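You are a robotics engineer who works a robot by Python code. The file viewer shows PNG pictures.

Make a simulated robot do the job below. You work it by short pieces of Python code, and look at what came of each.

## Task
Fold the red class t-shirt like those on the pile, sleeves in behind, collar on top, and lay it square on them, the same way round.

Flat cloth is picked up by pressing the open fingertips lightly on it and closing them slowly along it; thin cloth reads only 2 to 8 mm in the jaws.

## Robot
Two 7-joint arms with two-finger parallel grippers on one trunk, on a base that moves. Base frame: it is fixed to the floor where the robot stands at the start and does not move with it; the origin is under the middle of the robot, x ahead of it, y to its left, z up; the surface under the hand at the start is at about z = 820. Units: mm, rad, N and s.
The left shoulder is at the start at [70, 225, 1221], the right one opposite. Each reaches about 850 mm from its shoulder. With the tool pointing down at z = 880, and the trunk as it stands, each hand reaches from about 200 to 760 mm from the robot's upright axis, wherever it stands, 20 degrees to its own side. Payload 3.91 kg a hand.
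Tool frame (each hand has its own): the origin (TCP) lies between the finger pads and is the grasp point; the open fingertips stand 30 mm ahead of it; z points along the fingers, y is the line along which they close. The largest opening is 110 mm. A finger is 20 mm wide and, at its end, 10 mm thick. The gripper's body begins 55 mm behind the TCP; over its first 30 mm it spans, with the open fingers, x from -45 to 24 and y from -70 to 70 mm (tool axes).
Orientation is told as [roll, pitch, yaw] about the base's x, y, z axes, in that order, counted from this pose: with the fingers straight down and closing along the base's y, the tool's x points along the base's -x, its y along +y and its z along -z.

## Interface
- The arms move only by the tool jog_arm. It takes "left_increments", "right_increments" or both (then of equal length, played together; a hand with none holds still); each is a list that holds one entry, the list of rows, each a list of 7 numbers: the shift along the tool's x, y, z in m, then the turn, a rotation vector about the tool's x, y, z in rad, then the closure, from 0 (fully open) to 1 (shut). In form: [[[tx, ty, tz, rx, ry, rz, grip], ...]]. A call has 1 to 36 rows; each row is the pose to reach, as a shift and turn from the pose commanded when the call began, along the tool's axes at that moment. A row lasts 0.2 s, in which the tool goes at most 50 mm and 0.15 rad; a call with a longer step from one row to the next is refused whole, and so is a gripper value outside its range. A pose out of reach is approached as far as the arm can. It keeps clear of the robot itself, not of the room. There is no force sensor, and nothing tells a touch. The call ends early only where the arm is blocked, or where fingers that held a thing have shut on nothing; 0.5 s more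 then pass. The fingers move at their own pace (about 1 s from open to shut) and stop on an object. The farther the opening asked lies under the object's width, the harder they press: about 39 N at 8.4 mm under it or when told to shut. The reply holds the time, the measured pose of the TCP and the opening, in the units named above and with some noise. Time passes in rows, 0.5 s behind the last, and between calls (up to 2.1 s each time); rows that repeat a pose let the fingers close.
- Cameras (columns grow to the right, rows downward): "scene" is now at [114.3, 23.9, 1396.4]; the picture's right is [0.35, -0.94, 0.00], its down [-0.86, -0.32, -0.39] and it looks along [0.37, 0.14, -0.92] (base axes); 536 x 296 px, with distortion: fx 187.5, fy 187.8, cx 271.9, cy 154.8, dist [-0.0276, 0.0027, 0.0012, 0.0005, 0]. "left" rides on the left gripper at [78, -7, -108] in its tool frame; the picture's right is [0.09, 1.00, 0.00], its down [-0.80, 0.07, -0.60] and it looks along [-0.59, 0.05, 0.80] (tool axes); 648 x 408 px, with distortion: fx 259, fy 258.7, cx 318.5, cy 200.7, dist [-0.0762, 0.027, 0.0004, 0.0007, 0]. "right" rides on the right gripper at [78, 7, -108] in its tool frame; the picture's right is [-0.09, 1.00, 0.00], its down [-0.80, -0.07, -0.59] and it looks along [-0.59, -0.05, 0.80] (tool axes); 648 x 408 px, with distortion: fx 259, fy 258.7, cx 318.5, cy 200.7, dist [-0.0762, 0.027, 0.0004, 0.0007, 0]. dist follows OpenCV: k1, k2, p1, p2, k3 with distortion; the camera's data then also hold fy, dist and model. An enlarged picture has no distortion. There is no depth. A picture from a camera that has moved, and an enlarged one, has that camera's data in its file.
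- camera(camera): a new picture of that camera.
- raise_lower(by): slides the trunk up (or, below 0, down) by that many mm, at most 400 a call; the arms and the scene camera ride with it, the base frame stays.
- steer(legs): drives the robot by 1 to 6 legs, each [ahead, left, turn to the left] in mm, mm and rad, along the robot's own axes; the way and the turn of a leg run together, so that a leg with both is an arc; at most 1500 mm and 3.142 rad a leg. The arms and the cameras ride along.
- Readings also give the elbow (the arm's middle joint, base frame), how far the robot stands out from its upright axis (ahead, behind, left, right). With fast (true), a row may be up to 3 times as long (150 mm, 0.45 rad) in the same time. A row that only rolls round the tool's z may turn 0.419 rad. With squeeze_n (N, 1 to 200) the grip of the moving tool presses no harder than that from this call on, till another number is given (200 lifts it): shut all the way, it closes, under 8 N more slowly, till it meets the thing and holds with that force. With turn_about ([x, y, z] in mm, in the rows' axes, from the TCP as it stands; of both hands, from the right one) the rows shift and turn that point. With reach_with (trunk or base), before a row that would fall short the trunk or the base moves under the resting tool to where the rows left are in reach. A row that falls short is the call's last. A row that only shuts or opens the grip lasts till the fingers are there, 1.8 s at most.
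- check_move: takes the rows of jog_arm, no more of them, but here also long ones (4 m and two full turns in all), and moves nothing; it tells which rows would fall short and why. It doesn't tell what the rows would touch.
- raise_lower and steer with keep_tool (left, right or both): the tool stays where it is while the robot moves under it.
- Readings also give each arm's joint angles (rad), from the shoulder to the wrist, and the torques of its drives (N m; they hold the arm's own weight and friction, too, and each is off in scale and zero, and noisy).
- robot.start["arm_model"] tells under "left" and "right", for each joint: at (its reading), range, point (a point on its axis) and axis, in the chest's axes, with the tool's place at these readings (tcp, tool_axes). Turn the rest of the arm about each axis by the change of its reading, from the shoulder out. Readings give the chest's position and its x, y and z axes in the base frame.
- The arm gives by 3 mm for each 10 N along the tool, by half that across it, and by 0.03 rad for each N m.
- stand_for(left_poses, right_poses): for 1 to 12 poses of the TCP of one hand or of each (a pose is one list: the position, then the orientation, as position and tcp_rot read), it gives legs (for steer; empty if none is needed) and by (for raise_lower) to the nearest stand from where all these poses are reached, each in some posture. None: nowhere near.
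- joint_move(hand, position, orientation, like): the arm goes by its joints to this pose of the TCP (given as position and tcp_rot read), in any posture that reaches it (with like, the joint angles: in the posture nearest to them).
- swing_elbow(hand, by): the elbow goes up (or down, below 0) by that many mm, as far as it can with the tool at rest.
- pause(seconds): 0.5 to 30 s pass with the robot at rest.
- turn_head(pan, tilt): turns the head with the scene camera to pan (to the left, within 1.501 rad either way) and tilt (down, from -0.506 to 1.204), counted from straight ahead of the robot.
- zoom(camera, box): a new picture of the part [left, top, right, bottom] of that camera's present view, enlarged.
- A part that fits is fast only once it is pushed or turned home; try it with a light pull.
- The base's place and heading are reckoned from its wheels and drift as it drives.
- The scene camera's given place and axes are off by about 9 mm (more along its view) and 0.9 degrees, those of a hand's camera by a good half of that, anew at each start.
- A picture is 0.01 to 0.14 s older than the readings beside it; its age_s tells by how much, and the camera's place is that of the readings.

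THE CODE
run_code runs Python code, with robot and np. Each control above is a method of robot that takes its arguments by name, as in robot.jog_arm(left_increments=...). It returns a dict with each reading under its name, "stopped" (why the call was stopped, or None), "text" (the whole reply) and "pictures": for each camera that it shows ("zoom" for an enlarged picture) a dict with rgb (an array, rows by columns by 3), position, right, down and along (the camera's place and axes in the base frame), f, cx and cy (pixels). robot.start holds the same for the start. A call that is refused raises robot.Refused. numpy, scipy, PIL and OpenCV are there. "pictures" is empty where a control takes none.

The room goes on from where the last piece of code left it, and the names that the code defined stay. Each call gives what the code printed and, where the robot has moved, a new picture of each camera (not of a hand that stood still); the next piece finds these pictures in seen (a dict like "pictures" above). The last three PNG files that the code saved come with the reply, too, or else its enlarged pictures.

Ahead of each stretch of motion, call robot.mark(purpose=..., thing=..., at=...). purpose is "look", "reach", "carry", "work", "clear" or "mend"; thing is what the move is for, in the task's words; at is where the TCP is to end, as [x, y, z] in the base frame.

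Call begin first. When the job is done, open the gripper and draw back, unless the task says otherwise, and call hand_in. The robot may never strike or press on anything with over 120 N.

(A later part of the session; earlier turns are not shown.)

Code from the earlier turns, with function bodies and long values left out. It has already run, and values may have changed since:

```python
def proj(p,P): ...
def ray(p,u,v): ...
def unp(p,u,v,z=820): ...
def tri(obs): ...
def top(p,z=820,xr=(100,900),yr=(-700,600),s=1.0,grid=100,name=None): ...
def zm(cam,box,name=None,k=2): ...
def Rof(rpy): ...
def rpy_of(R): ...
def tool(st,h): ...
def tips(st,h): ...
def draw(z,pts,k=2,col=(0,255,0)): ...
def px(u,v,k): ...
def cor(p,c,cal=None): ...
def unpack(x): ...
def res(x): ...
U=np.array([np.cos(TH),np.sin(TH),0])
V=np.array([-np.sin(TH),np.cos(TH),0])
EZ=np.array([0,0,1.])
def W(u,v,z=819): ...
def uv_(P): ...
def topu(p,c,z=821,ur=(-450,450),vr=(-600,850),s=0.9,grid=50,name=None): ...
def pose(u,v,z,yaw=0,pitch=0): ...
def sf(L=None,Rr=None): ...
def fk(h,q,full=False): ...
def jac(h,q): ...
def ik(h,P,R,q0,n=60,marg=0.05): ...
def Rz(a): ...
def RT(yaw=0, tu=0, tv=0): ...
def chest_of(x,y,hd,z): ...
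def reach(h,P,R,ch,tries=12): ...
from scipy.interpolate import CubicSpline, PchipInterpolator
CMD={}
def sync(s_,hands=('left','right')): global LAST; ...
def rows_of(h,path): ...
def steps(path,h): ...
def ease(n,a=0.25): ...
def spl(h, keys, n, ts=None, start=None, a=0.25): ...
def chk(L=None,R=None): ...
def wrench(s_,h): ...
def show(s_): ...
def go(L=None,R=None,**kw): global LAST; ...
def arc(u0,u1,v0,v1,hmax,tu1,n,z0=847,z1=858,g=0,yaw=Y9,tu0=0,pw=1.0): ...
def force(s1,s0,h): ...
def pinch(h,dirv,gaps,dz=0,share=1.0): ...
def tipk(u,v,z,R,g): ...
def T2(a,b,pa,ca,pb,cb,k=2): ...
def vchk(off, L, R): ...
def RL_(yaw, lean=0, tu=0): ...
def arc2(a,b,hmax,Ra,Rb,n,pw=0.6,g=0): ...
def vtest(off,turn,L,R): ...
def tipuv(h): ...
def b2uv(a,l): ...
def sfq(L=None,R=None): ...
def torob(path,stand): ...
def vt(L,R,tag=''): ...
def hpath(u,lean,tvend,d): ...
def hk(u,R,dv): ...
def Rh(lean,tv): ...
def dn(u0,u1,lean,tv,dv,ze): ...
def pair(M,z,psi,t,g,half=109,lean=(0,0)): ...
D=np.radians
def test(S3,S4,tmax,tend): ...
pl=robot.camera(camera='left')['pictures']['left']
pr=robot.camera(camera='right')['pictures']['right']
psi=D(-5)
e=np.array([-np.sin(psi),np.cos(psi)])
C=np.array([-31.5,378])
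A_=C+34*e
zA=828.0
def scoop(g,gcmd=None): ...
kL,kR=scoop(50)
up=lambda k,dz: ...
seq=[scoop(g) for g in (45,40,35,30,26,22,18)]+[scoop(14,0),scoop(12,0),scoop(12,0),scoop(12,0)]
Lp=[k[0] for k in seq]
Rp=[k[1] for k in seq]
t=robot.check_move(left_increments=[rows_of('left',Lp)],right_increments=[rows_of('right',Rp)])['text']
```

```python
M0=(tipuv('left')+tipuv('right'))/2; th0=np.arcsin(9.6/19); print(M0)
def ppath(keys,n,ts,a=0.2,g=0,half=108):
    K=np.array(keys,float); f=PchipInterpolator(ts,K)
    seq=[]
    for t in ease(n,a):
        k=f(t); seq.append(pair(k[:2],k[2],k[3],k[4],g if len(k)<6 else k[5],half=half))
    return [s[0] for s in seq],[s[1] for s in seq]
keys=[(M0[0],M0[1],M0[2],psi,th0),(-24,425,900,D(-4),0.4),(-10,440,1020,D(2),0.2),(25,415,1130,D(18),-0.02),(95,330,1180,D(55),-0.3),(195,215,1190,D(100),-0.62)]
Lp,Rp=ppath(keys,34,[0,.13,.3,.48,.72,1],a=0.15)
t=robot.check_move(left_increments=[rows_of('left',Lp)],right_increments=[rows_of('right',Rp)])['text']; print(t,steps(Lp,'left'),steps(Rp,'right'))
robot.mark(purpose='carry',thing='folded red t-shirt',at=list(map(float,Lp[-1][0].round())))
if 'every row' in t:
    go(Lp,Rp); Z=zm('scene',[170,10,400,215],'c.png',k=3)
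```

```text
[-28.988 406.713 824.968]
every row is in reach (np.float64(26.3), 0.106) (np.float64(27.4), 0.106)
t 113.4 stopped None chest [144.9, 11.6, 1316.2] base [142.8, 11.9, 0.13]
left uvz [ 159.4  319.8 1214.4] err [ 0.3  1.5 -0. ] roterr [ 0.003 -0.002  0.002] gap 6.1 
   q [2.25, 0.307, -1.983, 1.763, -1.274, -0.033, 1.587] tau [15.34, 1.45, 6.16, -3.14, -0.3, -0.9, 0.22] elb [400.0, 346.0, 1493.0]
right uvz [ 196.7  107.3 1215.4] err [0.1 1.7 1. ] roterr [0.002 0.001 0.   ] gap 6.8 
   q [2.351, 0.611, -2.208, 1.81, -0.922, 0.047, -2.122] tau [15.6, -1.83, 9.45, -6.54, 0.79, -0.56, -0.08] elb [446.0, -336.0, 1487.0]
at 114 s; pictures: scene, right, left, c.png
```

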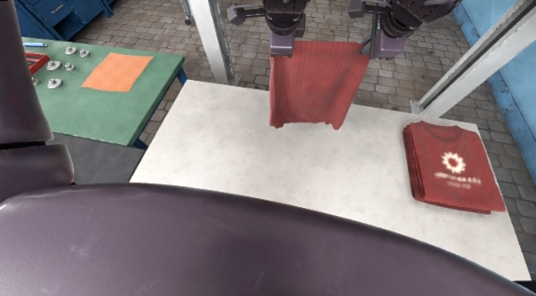

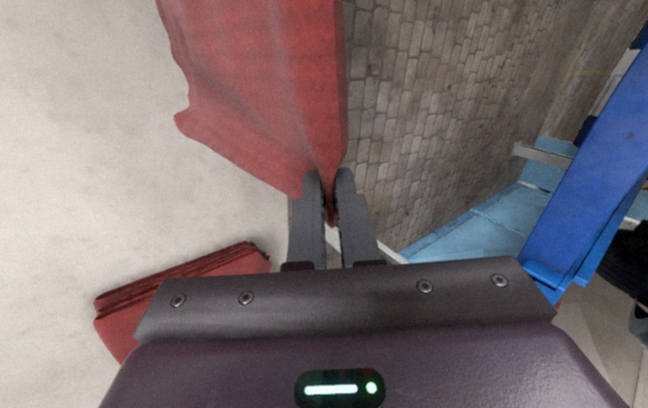

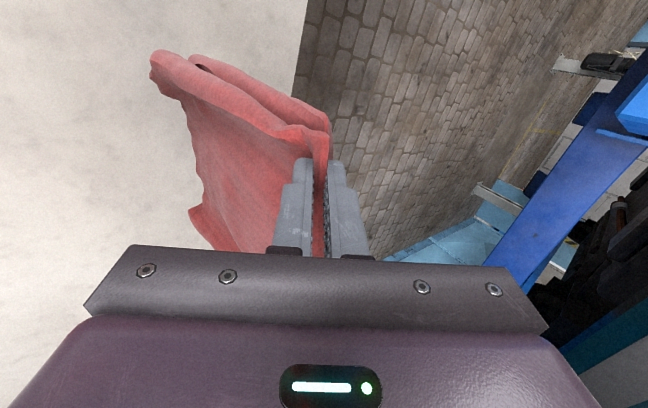

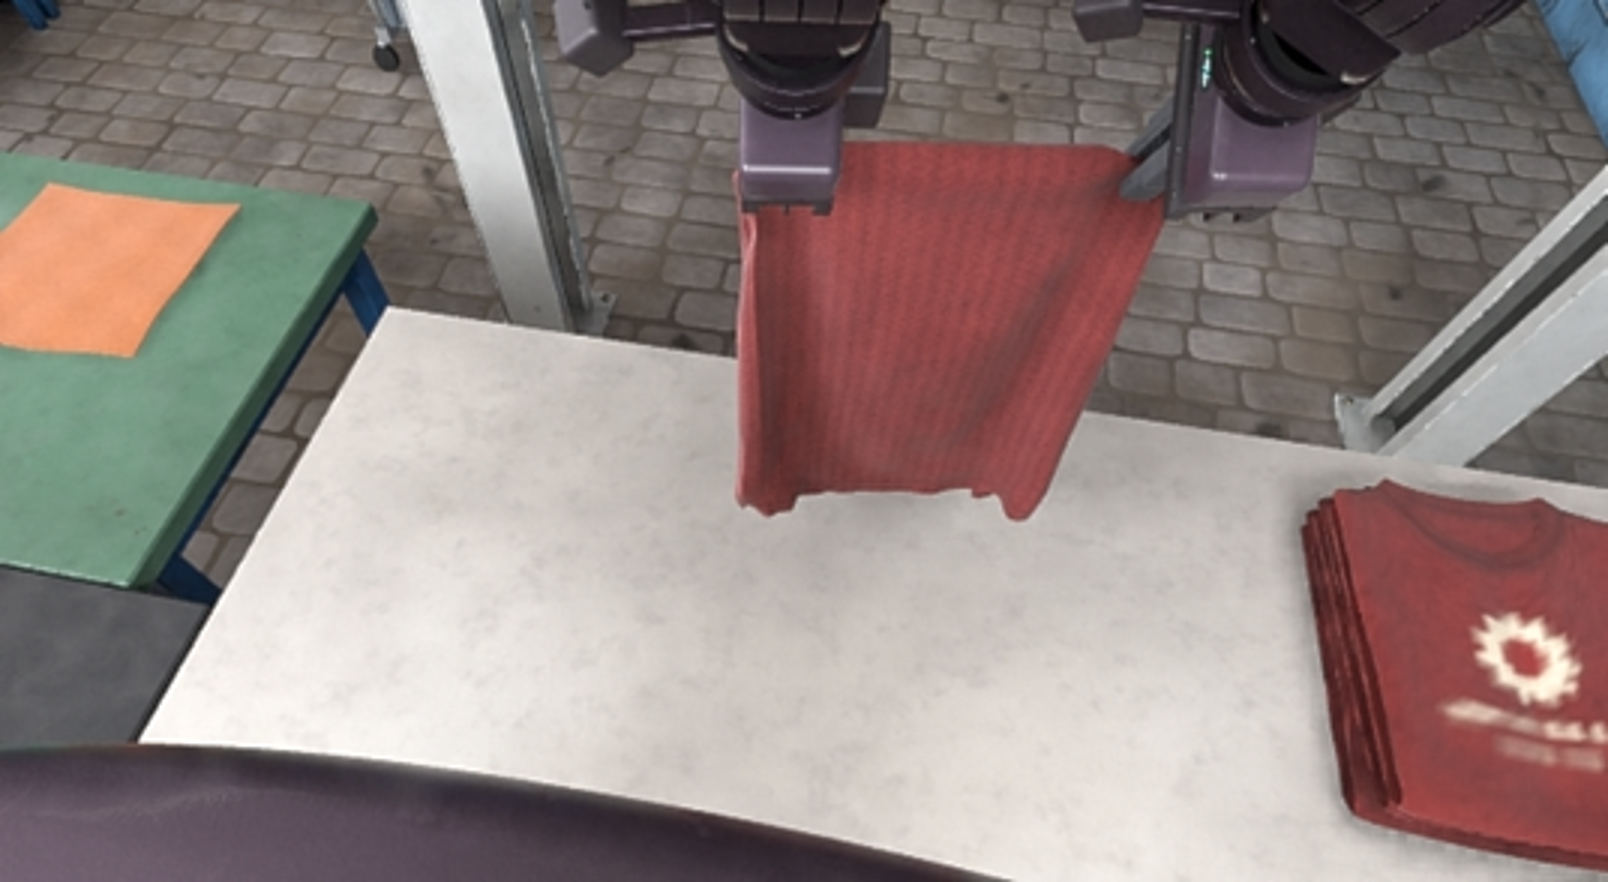

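```python
ZL7=zm('left',[130,30,350,250],'a.png'); ZS7=zm('scene',[255,85,360,145],'b.png')
c=cor(Z,'scene'); print('post foot',uv_(unp(c,*px(1375,425,3),0)).round(),uv_(unp(c,*px(590,325,3),0)).round())
X,er=tri([(cor(seen['right'],'right'),177,119),(c,*px(1018,520,3))]); print(uv_(X),er)
X,er=tri([(cor(seen['right'],'right'),177,119),(cor(seen['left'],'left'),190,213)]); print(uv_(X),er)
X,er=tri([(cor(seen['left'],'left'),152,66),(c,*px(768,515,3))]); print(uv_(X),er)
```

```text
post foot [ 1314. -1006.     0.] [1240.  979.    0.]
[179.268  87.099 879.396] [array([0.2, 1.7]), array([-0.9, -0.1])]
[176.998  91.088 887.95 ] [array([-0.9,  0.3]), array([ 0.8, -0.2])]
[134.426 320.509 878.667] [array([2.1, 4.1]), array([-1.7,  0.5])]
at 114 s; pictures: a.png, b.png
```

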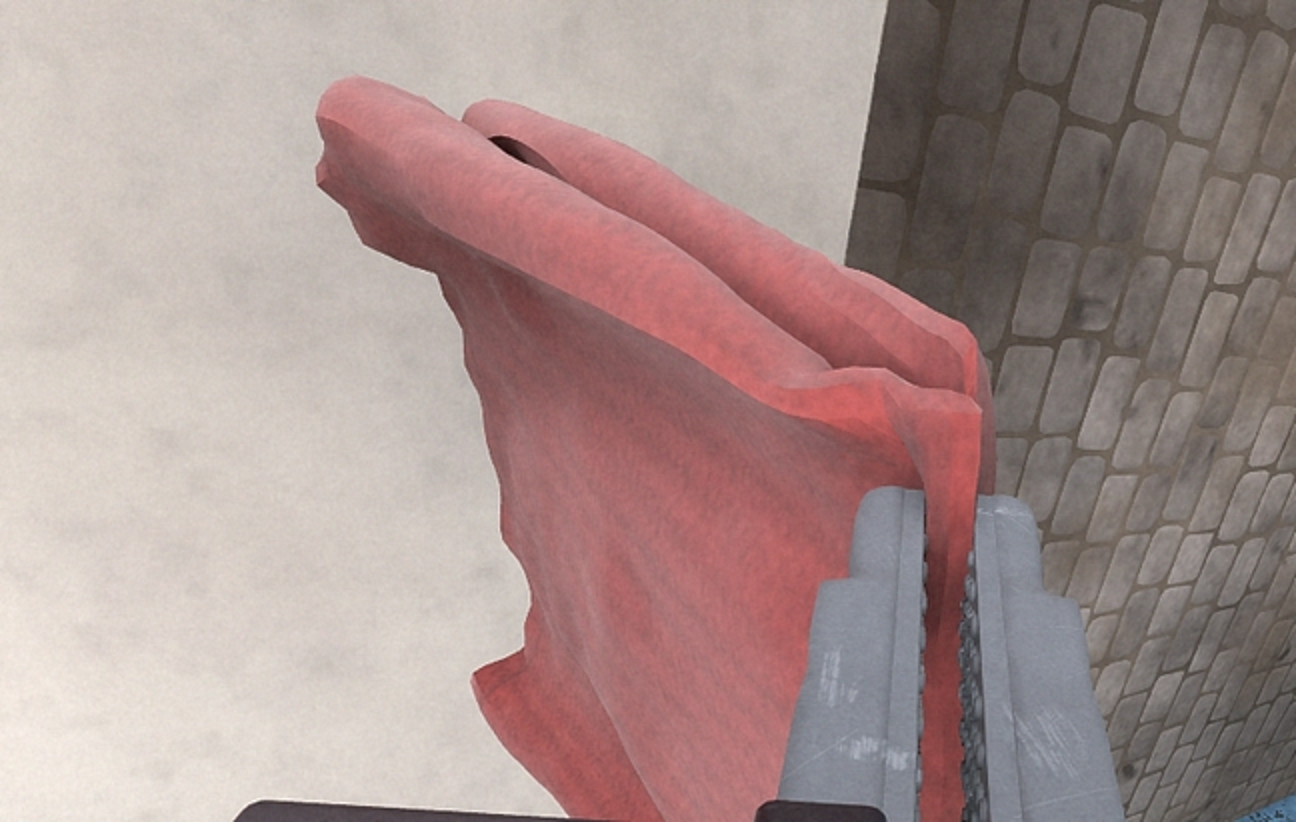

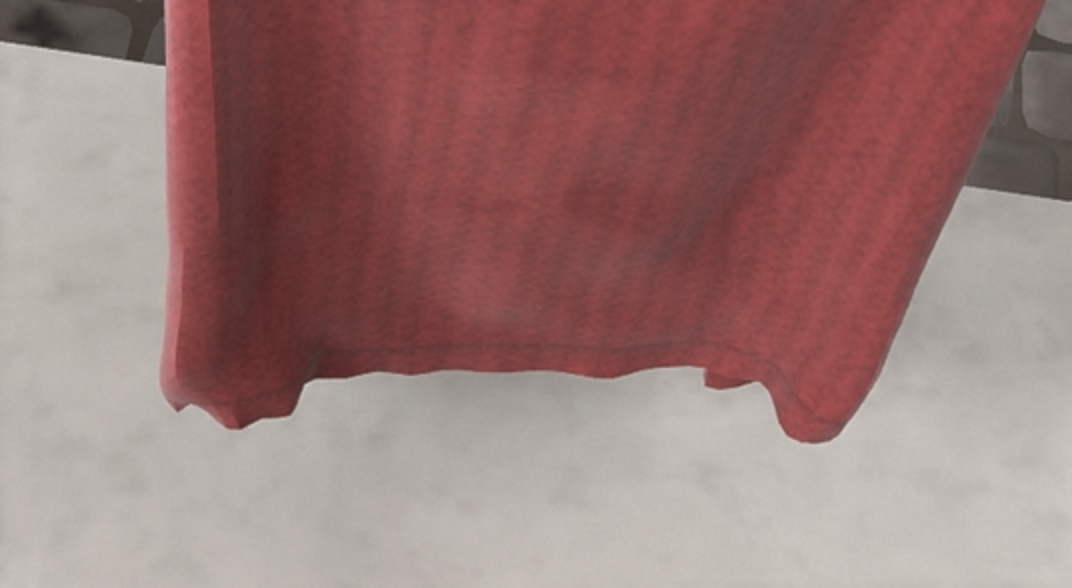

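```python
robot.mark(purpose='carry',thing='folded red t-shirt',at=list(map(float,W(165,-235,1278).round())))
s_=robot.raise_lower(by=64); sync(s_)
s_=robot.steer(legs=[[40,-449,-0.1745]]); sync(s_); show(s_); print(b2uv(0,0))
```

```text
t 118.9 stopped None chest [200.7, -430.6, 1379.7] base [195.6, -432.1, -0.055]
left uvz [ 160.8 -229.6 1278.7] err [0. 0. 0.] roterr [0. 0. 0.] gap 6.1 
   q [2.253, 0.311, -1.984, 1.765, -1.272, -0.028, 1.587] tau [14.64, 1.04, 6.52, -3.8, -0.18, -0.74, 0.18] elb [512.0, -150.0, 1557.0]
right uvz [ 158.5 -445.1 1279.8] err [0. 0. 0.] roterr [0. 0. 0.] gap 6.8 
   q [2.351, 0.607, -2.206, 1.81, -0.922, 0.049, -2.122] tau [15.59, -1.01, 8.86, -6.19, 0.94, -0.62, -0.09] elb [432.0, -829.0, 1551.0]
[-406. -194.]
at 119 s; pictures: scene, right, left
```

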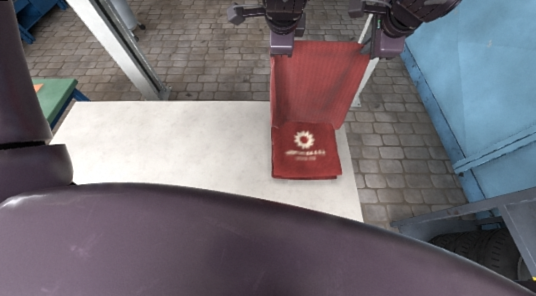

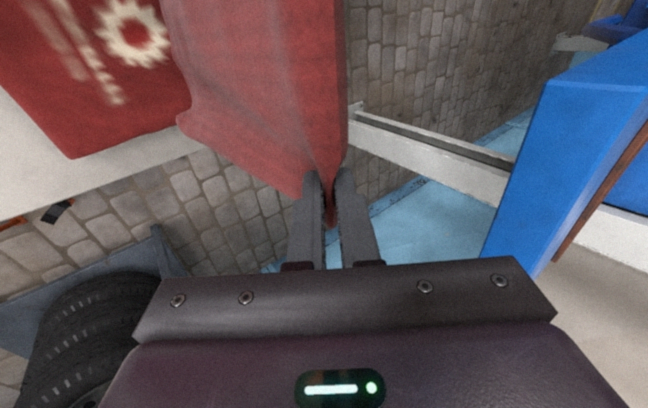

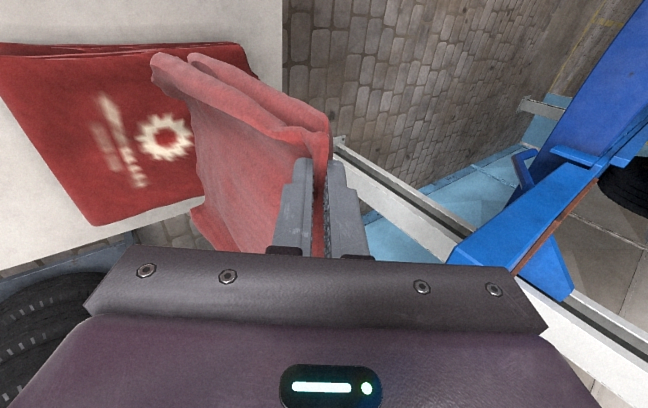

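```python
A8=dict(seen); cl,cr,cs=cor(seen['left'],'left'),cor(seen['right'],'right'),cor(seen['scene'],'scene')
print(uv_(cl['position']),uv_(cr['position']))
for a,b in (((553,146),(546,83)),((450,255),(481,258)),((512,275),(552,258))):
    X,er=tri([(cl,*a),(cr,*b)]); print(uv_(X).round(),er, (ray(cl,*a)@np.array([U,V,EZ]).T).round(2))
ZS8=zm('scene',[255,95,360,190],'a.png')
topu(ZS8,'scene',z=864,ur=(-100,400),vr=(-600,-150),s=2,name='b.png')
topu(seen['left'],'left',z=864,ur=(-100,400),vr=(-600,-150),s=2,name='c.png');
```

```text
[  94.47  -155.504 1357.584] [  99.462 -365.014 1365.263]
[ 610. -382. 1260.] [array([-47.3,  43.3]), array([ 66.6, -85.6])] [ 0.96 -0.24 -0.13]
[-1220.   942.  1687.] [array([-1.6, -1. ]), array([1.7, 0.8])] [ 0.75 -0.63 -0.18]
[-2390.  1650.  1423.] [array([-2.3, -2.7]), array([3. , 2.6])] [ 0.81 -0.59 -0.01]
at 120 s; pictures: a.png, b.png, c.png
```

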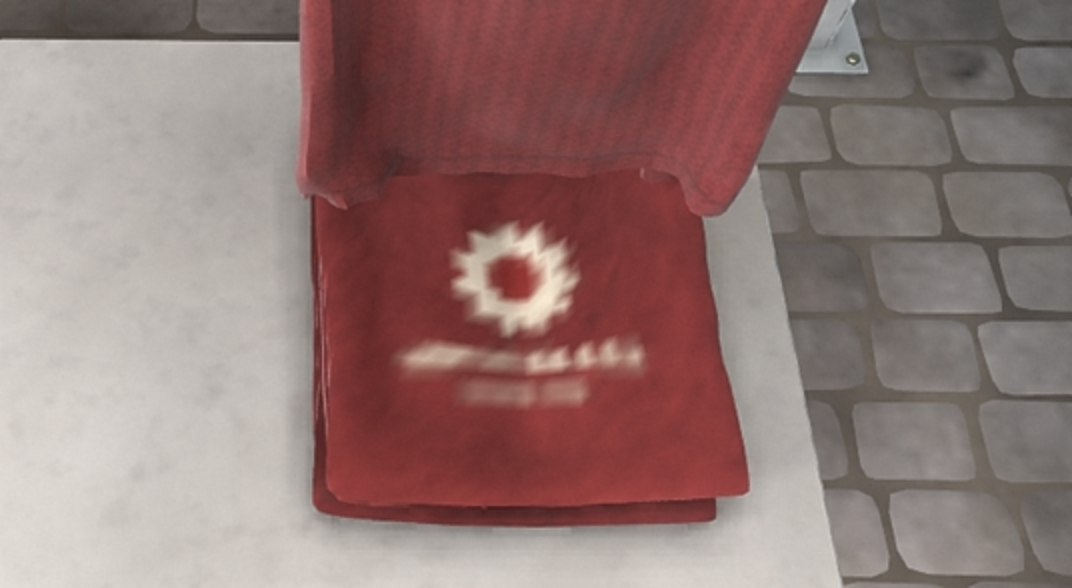

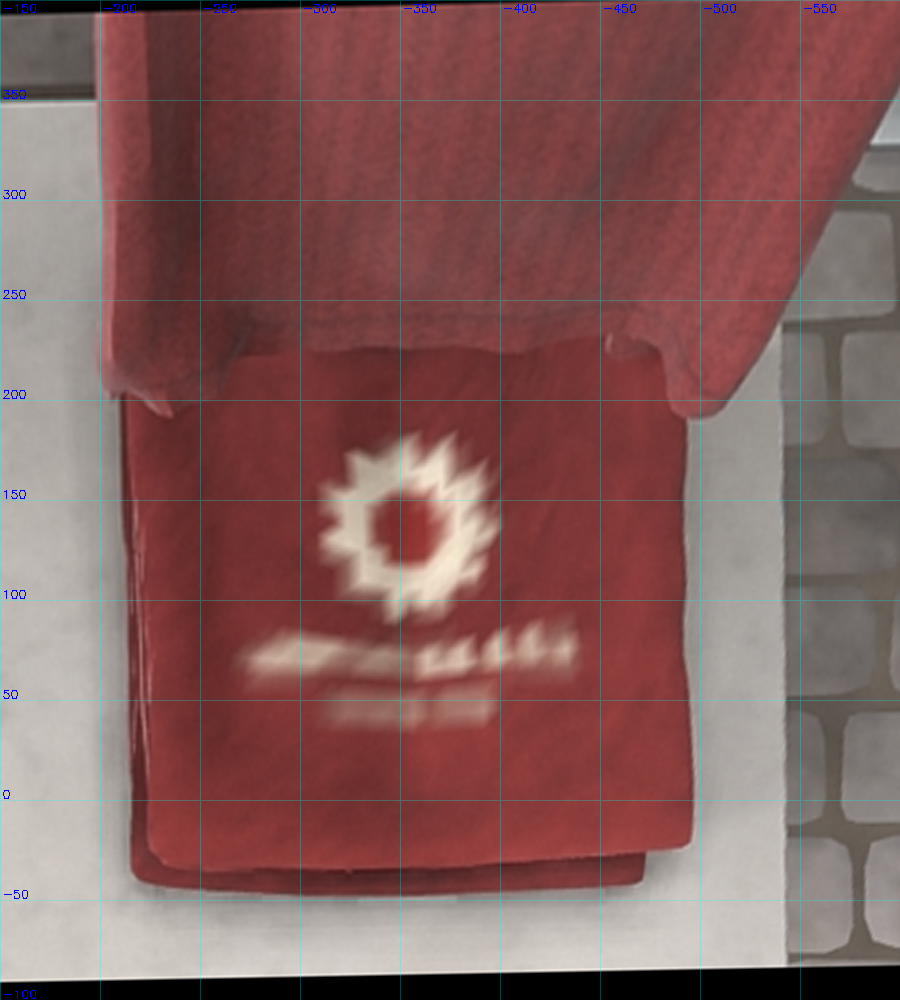

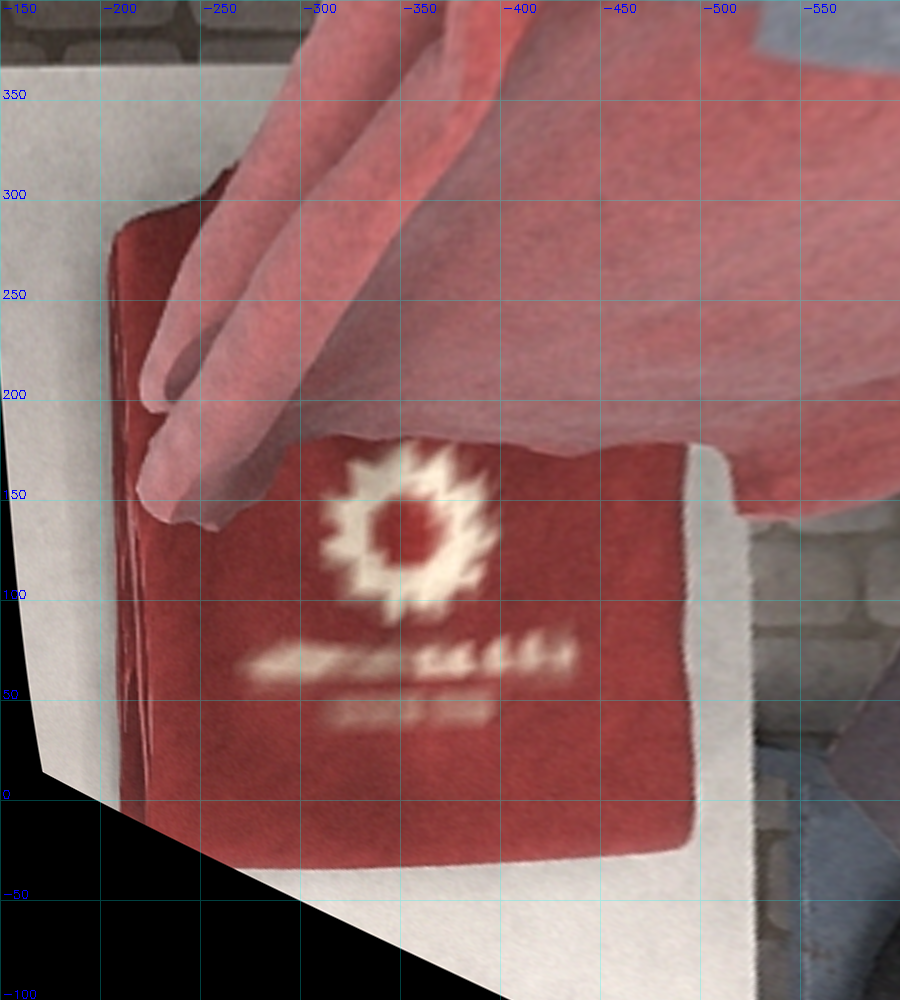

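```python
def fitpair():
    a,b=tipuv('left'),tipuv('right'); M=(a+b)/2; ps=np.arctan2(a[1]-b[1],a[0]-b[0]); zt=CMD['left'][1][:,2]
    return M,ps,np.linalg.norm((a-b)[:2])/2,np.arccos(-zt[2])
M,ps,hf,tl_=fitpair(); print(M,np.degrees(ps),hf,tl_)
PS=D(91.5); vc=lambda u:-353+(u-140)*np.tan(D(1.5))
k1=[(M[0],M[1],M[2],ps,-tl_),(285,-345,1245,D(91),-0.8),(358,vc(358),1212,PS,-0.93),(364,vc(364),1156,PS,-0.95)]
Lp,Rp=ppath(k1,16,[0,.4,.74,1],a=0.35)
k2=[k1[-1],(300,vc(300),1146,PS,-0.88),(215,vc(215),1110,PS,-0.8),(120,vc(120),1035,PS,-0.72),(45,vc(45),945,PS,-0.65),(6,vc(6),893,PS,-0.6)]
L2,R2=ppath(k2,16,[0,.15,.34,.6,.85,1])
ex=[pair((-10,vc(-10)),879,PS,-0.6,0,108),pair((-45,vc(-45)),888,PS,-0.6,22,108),pair((-50,vc(-50)),950,PS,-0.4,60,108)]
vt(Lp+L2+[x[0] for x in ex],Rp+R2+[x[1] for x in ex]); print(steps(Lp,'left'),steps(Rp,'right'))
```

```text
[ 177.097 -337.556 1254.842] 89.38594071443168 107.75046185935014 0.6210062899812762
 every row is in reach
(np.float64(24.1), 0.041) (np.float64(24.7), 0.041)
at 120 s; pictures: scene
```

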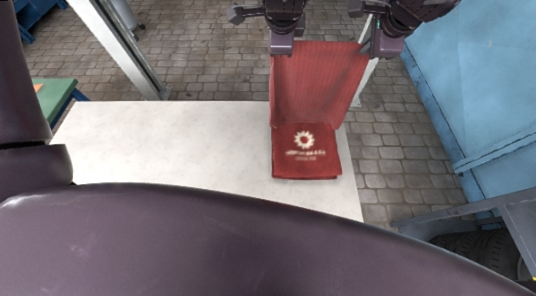

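```python
robot.mark(purpose='carry',thing='folded red t-shirt',at=list(map(float,Lp[-1][0].round())))
go(Lp,Rp)
ZS9=zm('scene',[255,75,360,190],'a.png'); zm('left',[60,0,350,250],'b.png');
```

```text
t 124.0 stopped None chest [202.3, -433.4, 1378.9] base [195.6, -432.3, -0.055]
left uvz [ 337.  -242.5 1172.9] err [ 0.2 -2.6 -0.6] roterr [ 0.004  0.001 -0.001] gap 5.3 
   q [1.847, 0.155, -2.157, 1.208, -0.88, -0.476, 1.271] tau [20.18, 0.52, 5.75, -3.27, 0.47, -1.05, 0.1] elb [569.0, -198.0, 1450.0]
right uvz [ 341.9 -458.2 1172.6] err [-0.5 -2.4 -0.9] roterr [ 0.003 -0.001 -0.001] gap 6.8 
   q [1.801, 0.382, -2.176, 1.171, -0.403, -0.202, -2.468] tau [21.4, -0.08, 8.79, -5.43, 2.08, -0.6, -0.04] elb [525.0, -773.0, 1433.0]
at 125 s; pictures: scene, right, left, a.png, b.png
```

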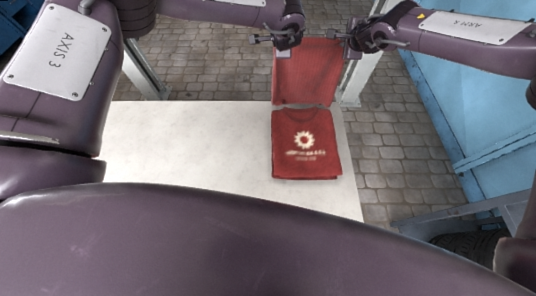

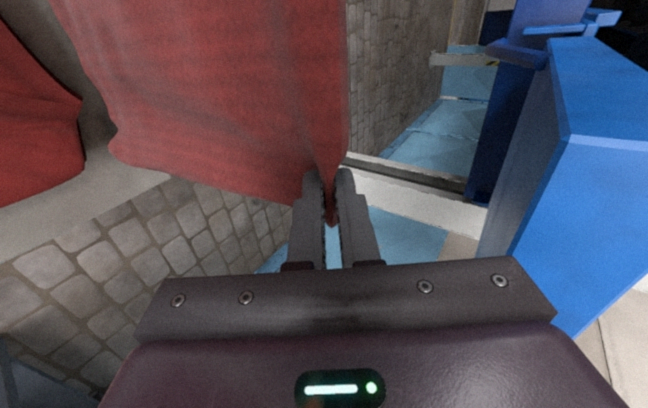

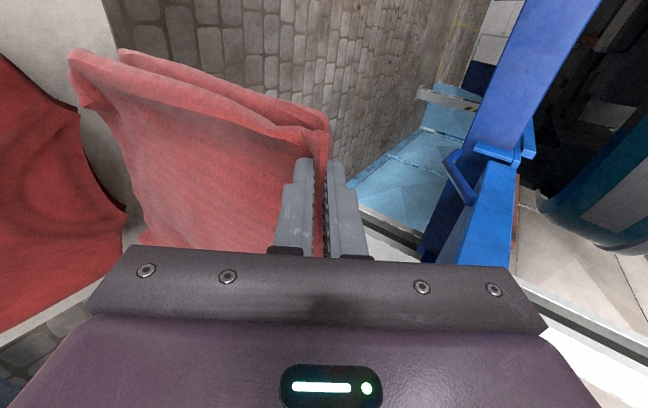

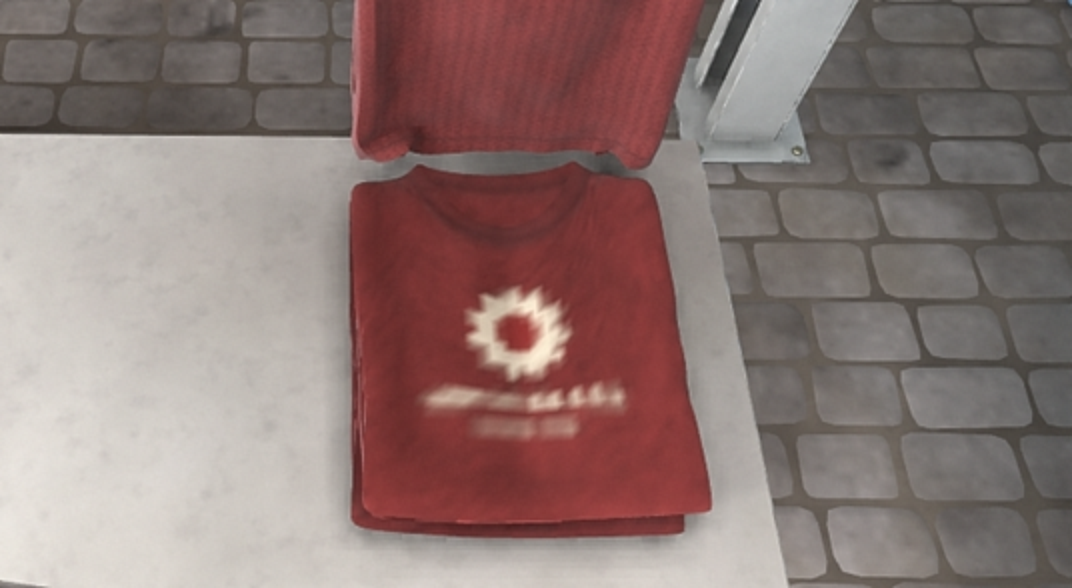

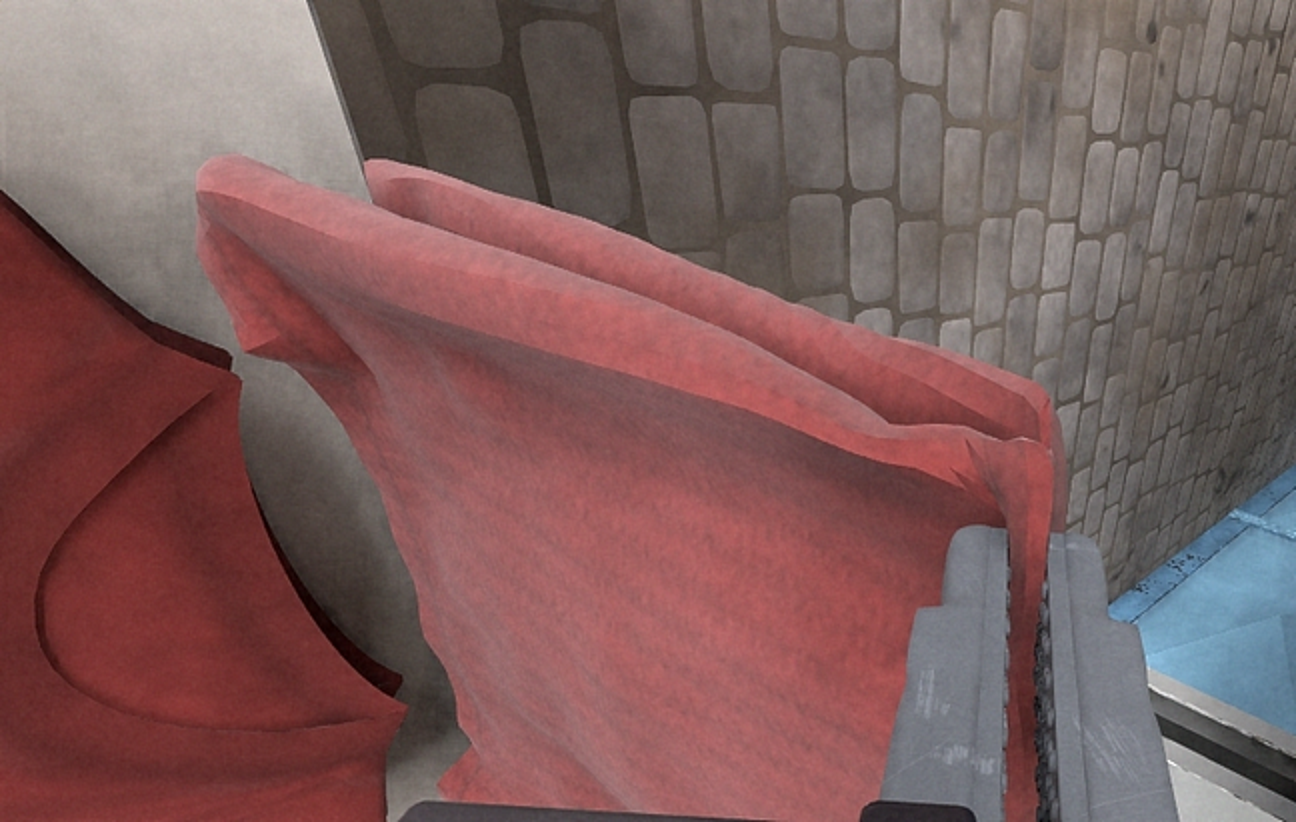

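```python
vc=lambda u:-350.5+(u-140)*np.tan(D(1.5))
k2=[k1[-1],(300,vc(300),1140,PS,-0.88),(215,vc(215),1100,PS,-0.8),(122,vc(122),1028,PS,-0.72),(50,vc(50),945,PS,-0.65),(12,vc(12),898,PS,-0.6)]
L2,R2=ppath(k2,22,[0,.15,.34,.6,.85,1])
t=robot.check_move(left_increments=[rows_of('left',L2)],right_increments=[rows_of('right',R2)])['text']; print(t,steps(L2,'left'),steps(R2,'right'))
robot.mark(purpose='carry',thing='lay the folded red t-shirt on the pile',at=list(map(float,L2[-1][0].round())))
if 'every row' in t:
    go(L2,R2); ZS10=zm('scene',[255,85,360,200],'a.png')
    topu(ZS10,'scene',z=882,ur=(-100,400),vr=(-600,-150),s=2,name='b.png')
```

```text
every row is in reach (np.float64(27.3), 0.024) (np.float64(27.3), 0.024)
t 130.1 stopped None chest [199.5, -434.5, 1380.1] base [195.6, -432.3, -0.055]
left uvz [  -7.5 -249.2  922.5] err [ 0.3 -2.9 -0.3] roterr [ 0.008 -0.003 -0.001] gap 5.3 
   q [1.4, -0.037, -2.229, 1.7, -1.237, -0.803, 2.079] tau [11.78, -0.76, 5.19, 3.57, -0.2, -0.08, 0.14] elb [568.0, -255.0, 1317.0]
right uvz [  -3.1 -464.2  922.5] err [-1.  -1.9 -0.3] roterr [ 0.006 -0.003  0.001] gap 6.8 
   q [1.442, 0.897, -2.361, 1.965, -0.136, -0.714, -2.745] tau [10.67, 0.02, 6.2, 2.73, 1.01, -0.29, -0.08] elb [433.0, -897.0, 1341.0]
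at 130 s; pictures: scene, right, left, a.png, b.png
```

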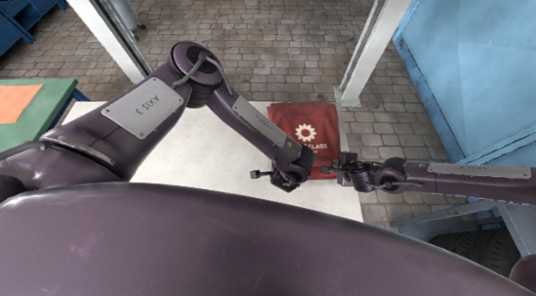

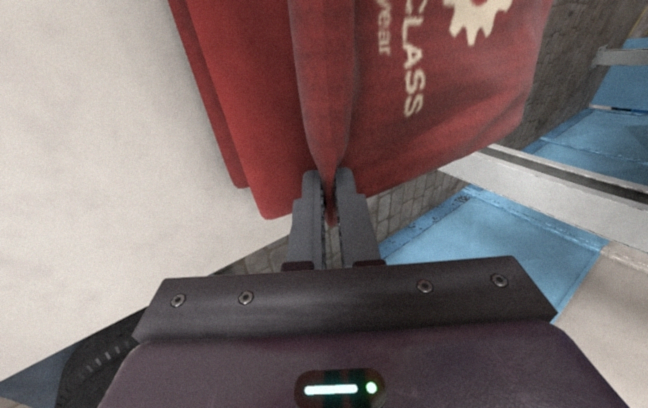

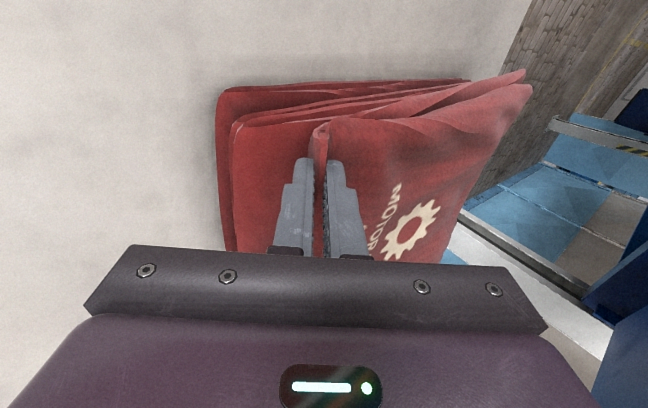

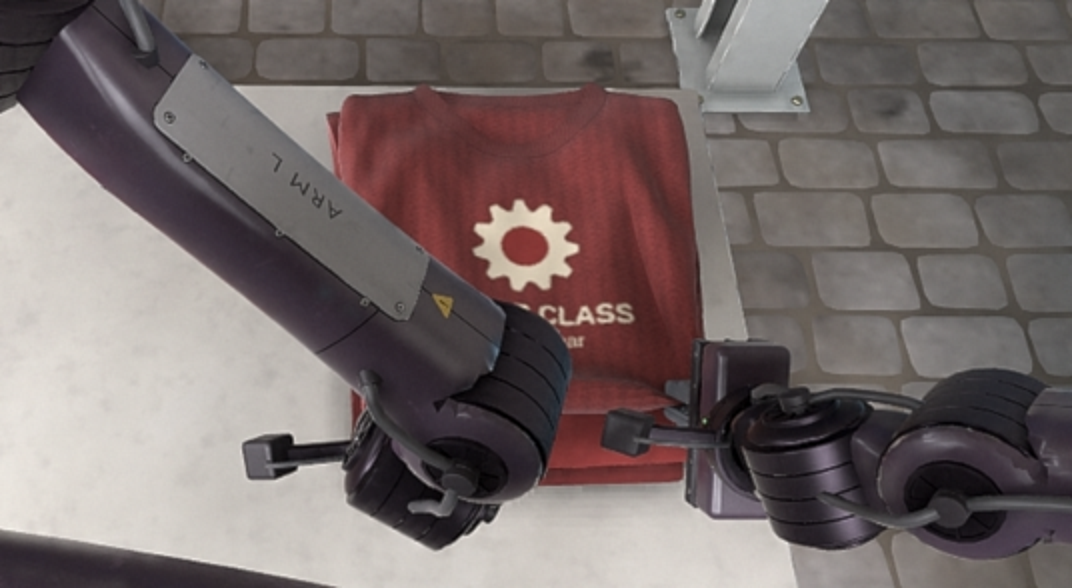

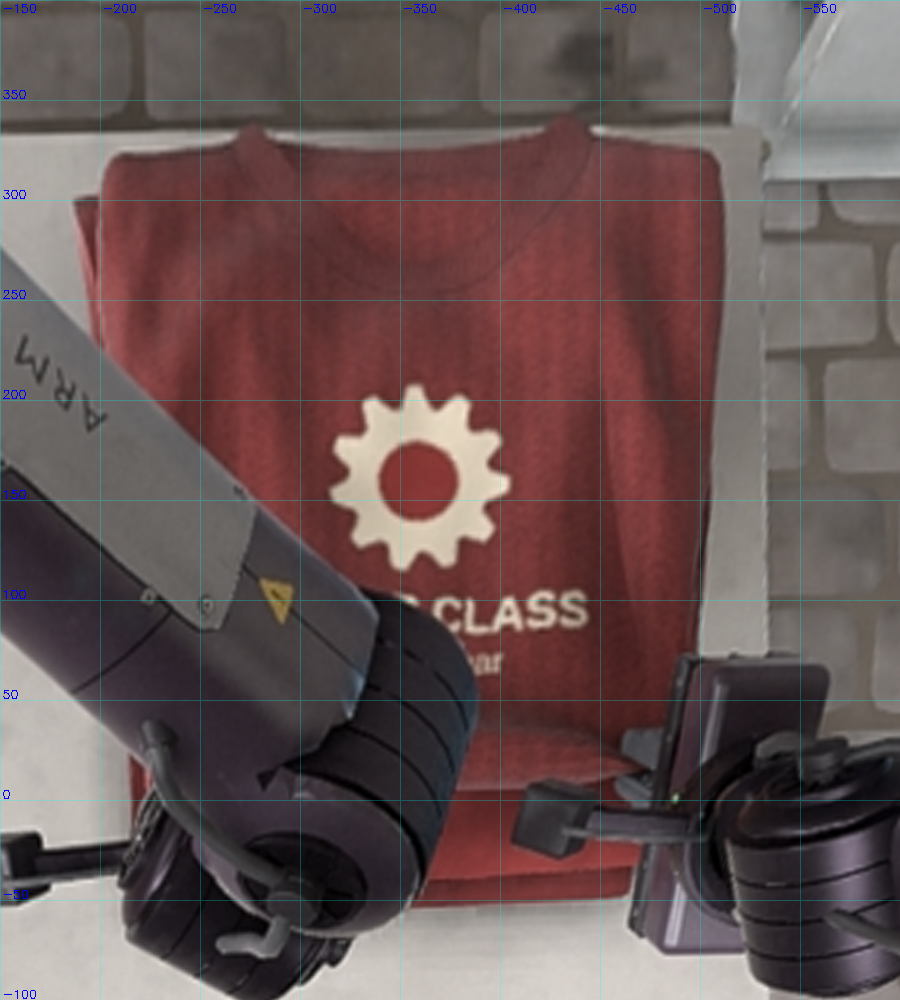

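```python
cl,cr,cs=cor(seen['left'],'left'),cor(seen['right'],'right'),cor(ZS10,'scene')
def TT(*obs):
    X,er=tri(list(obs)); return uv_(X).round(1),[e.tolist() for e in er]
print('logo',TT((cl,410,231),(cs,*px(524,244,2))))
print('L shoulder',TT((cl,532,87),(cs,*px(346,97,2))))
print('L hem corner',TT((cl,524,70),(cs,*px(327,114,2))))
print('R shoulder',TT((cr,523,112),(cs,*px(676,101,2))))
ZL10=zm('left',[200,50,560,270],'a.png'); ZR10=zm('right',[220,0,570,240],'b.png')
```

```text
logo (array([ 152.4, -356. ,  895.1]), [[-0.0, 0.0], [-0.0, -0.0]])
L shoulder (array([ 311.6, -203.6,  891.6]), [[-0.7, 1.0], [-0.6, -0.1]])
L hem corner (array([ 302.8, -187.2,  878.2]), [[-0.1, 0.2], [-0.1, -0.0]])
R shoulder (array([ 308.6, -493.5,  896.5]), [[-1.2, 8.0], [-5.5, 0.0]])
at 130 s; pictures: a.png, b.png
```

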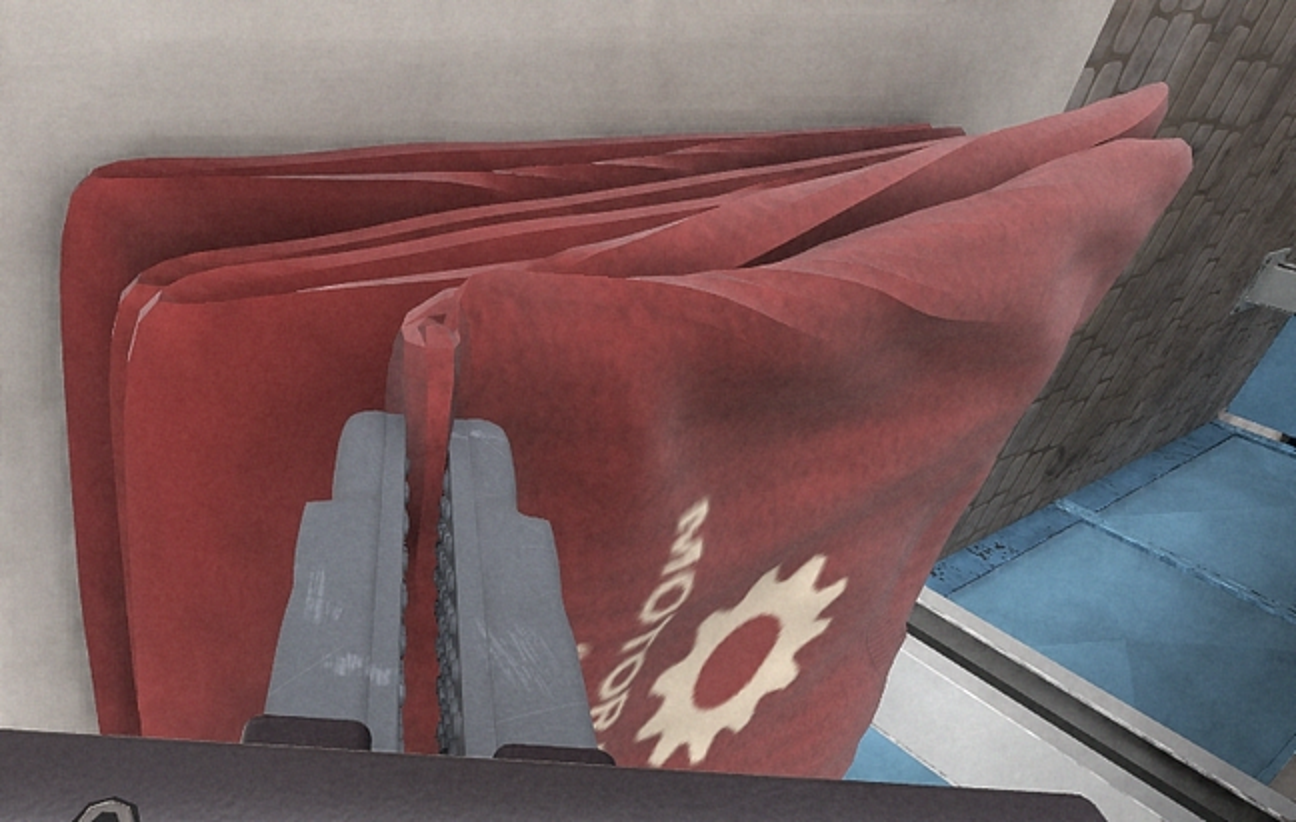

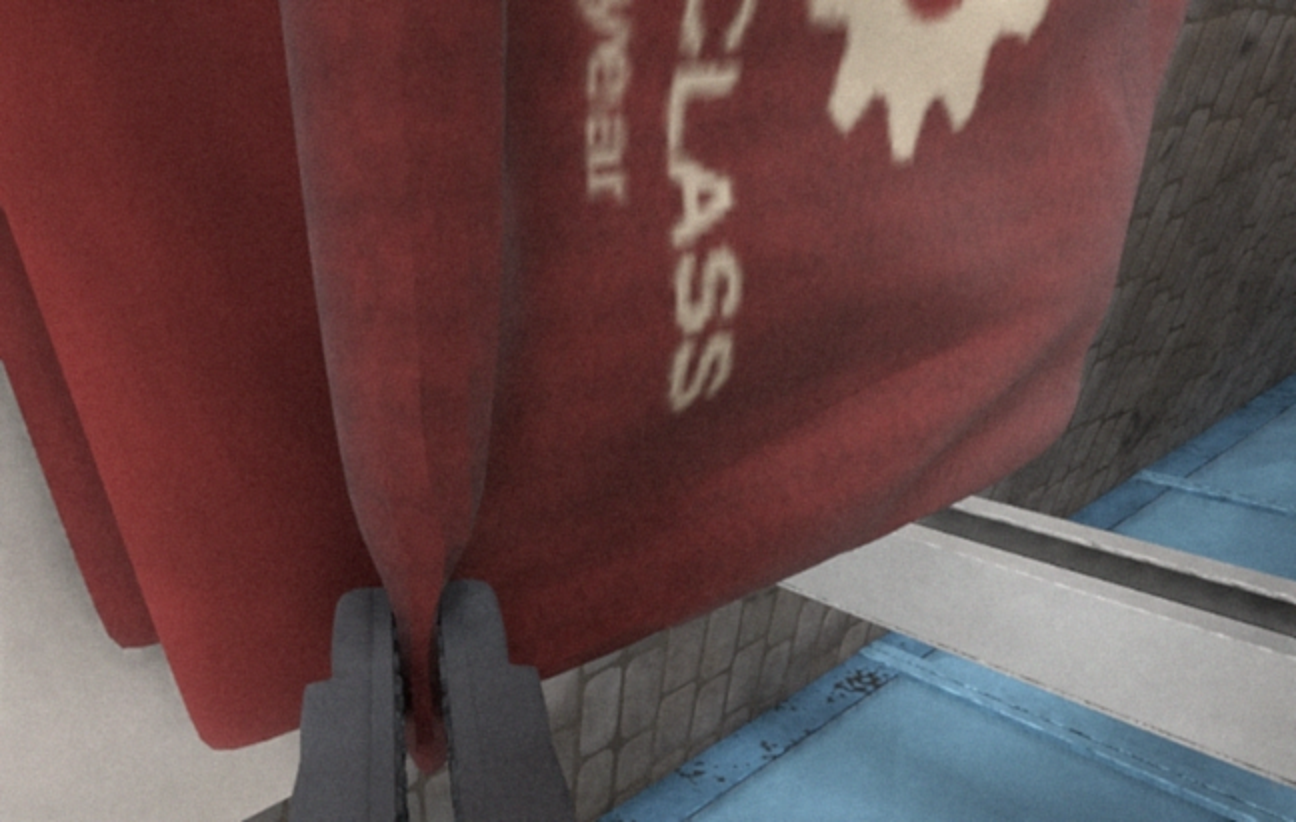

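```python
k3=[k2[-1],(0,vc(0),890,PS,-0.64),(-8,vc(-8)-0.5,881,PS,-0.68)]
L3,R3=ppath(k3,5,[0,.55,1])
k4=[(-8,vc(-8)-0.5,881,PS,-0.68,8),(-7,vc(-8)-0.5,886,PS,-0.66,24),(-25,vc(-8),886,PS,-0.6,26),(-52,vc(-8),890,PS,-0.5,28),(-62,vc(-8),935,PS,-0.4,45)]
L4,R4=ppath(k4,12,[0,.15,.42,.7,1],a=0.05)
L4=[(p,r_,max(g,18)) for p,r_,g in L4]; R4=[(p,r_,max(g,18)) for p,r_,g in R4]
L4=[L4[0],L4[1],L4[1]]+L4[2:]; R4=[R4[0],R4[1],R4[1]]+R4[2:]
vt(L3+L4,R3+R4)
robot.mark(purpose='carry',thing='lay the folded red t-shirt on the pile',at=list(map(float,L3[-1][0].round())))
t=robot.check_move(left_increments=[rows_of('left',L3)],right_increments=[rows_of('right',R3)])['text']
if 'every row' in t:
    go(L3,R3); ZS11=zm('scene',[255,85,360,200],'a.png'); ZL11=zm('left',[200,50,560,270],'b.png'); ZR11=zm('right',[220,0,570,240],'c.png')
```

```text
every row is in reach
t 131.6 stopped None chest [198.9, -433.4, 1380.3] base [195.8, -432.3, -0.055]
left uvz [ -25.5 -249.4  909.5] err [ 4.2 -2.   5.2] roterr [ 0.014 -0.028 -0.007] gap 7.2 
   q [1.3, -0.129, -2.271, 1.639, -1.368, -0.934, 2.238] tau [2.66, -3.99, 3.64, 5.7, 1.64, 2.06, 0.37] elb [555.0, -281.0, 1289.0]
right uvz [ -20.5 -464.5  909.6] err [ 3.5 -1.2  5.3] roterr [ 0.007 -0.019  0.002] gap 8.0 
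   q [1.379, 0.894, -2.48, 1.965, 0.213, -0.768, -2.948] tau [3.73, 1.27, -1.48, 3.68, -2.22, 0.12, -0.06] elb [430.0, -897.0, 1327.0]
at 132 s; pictures: scene, right, left, a.png, b.png, c.png
```

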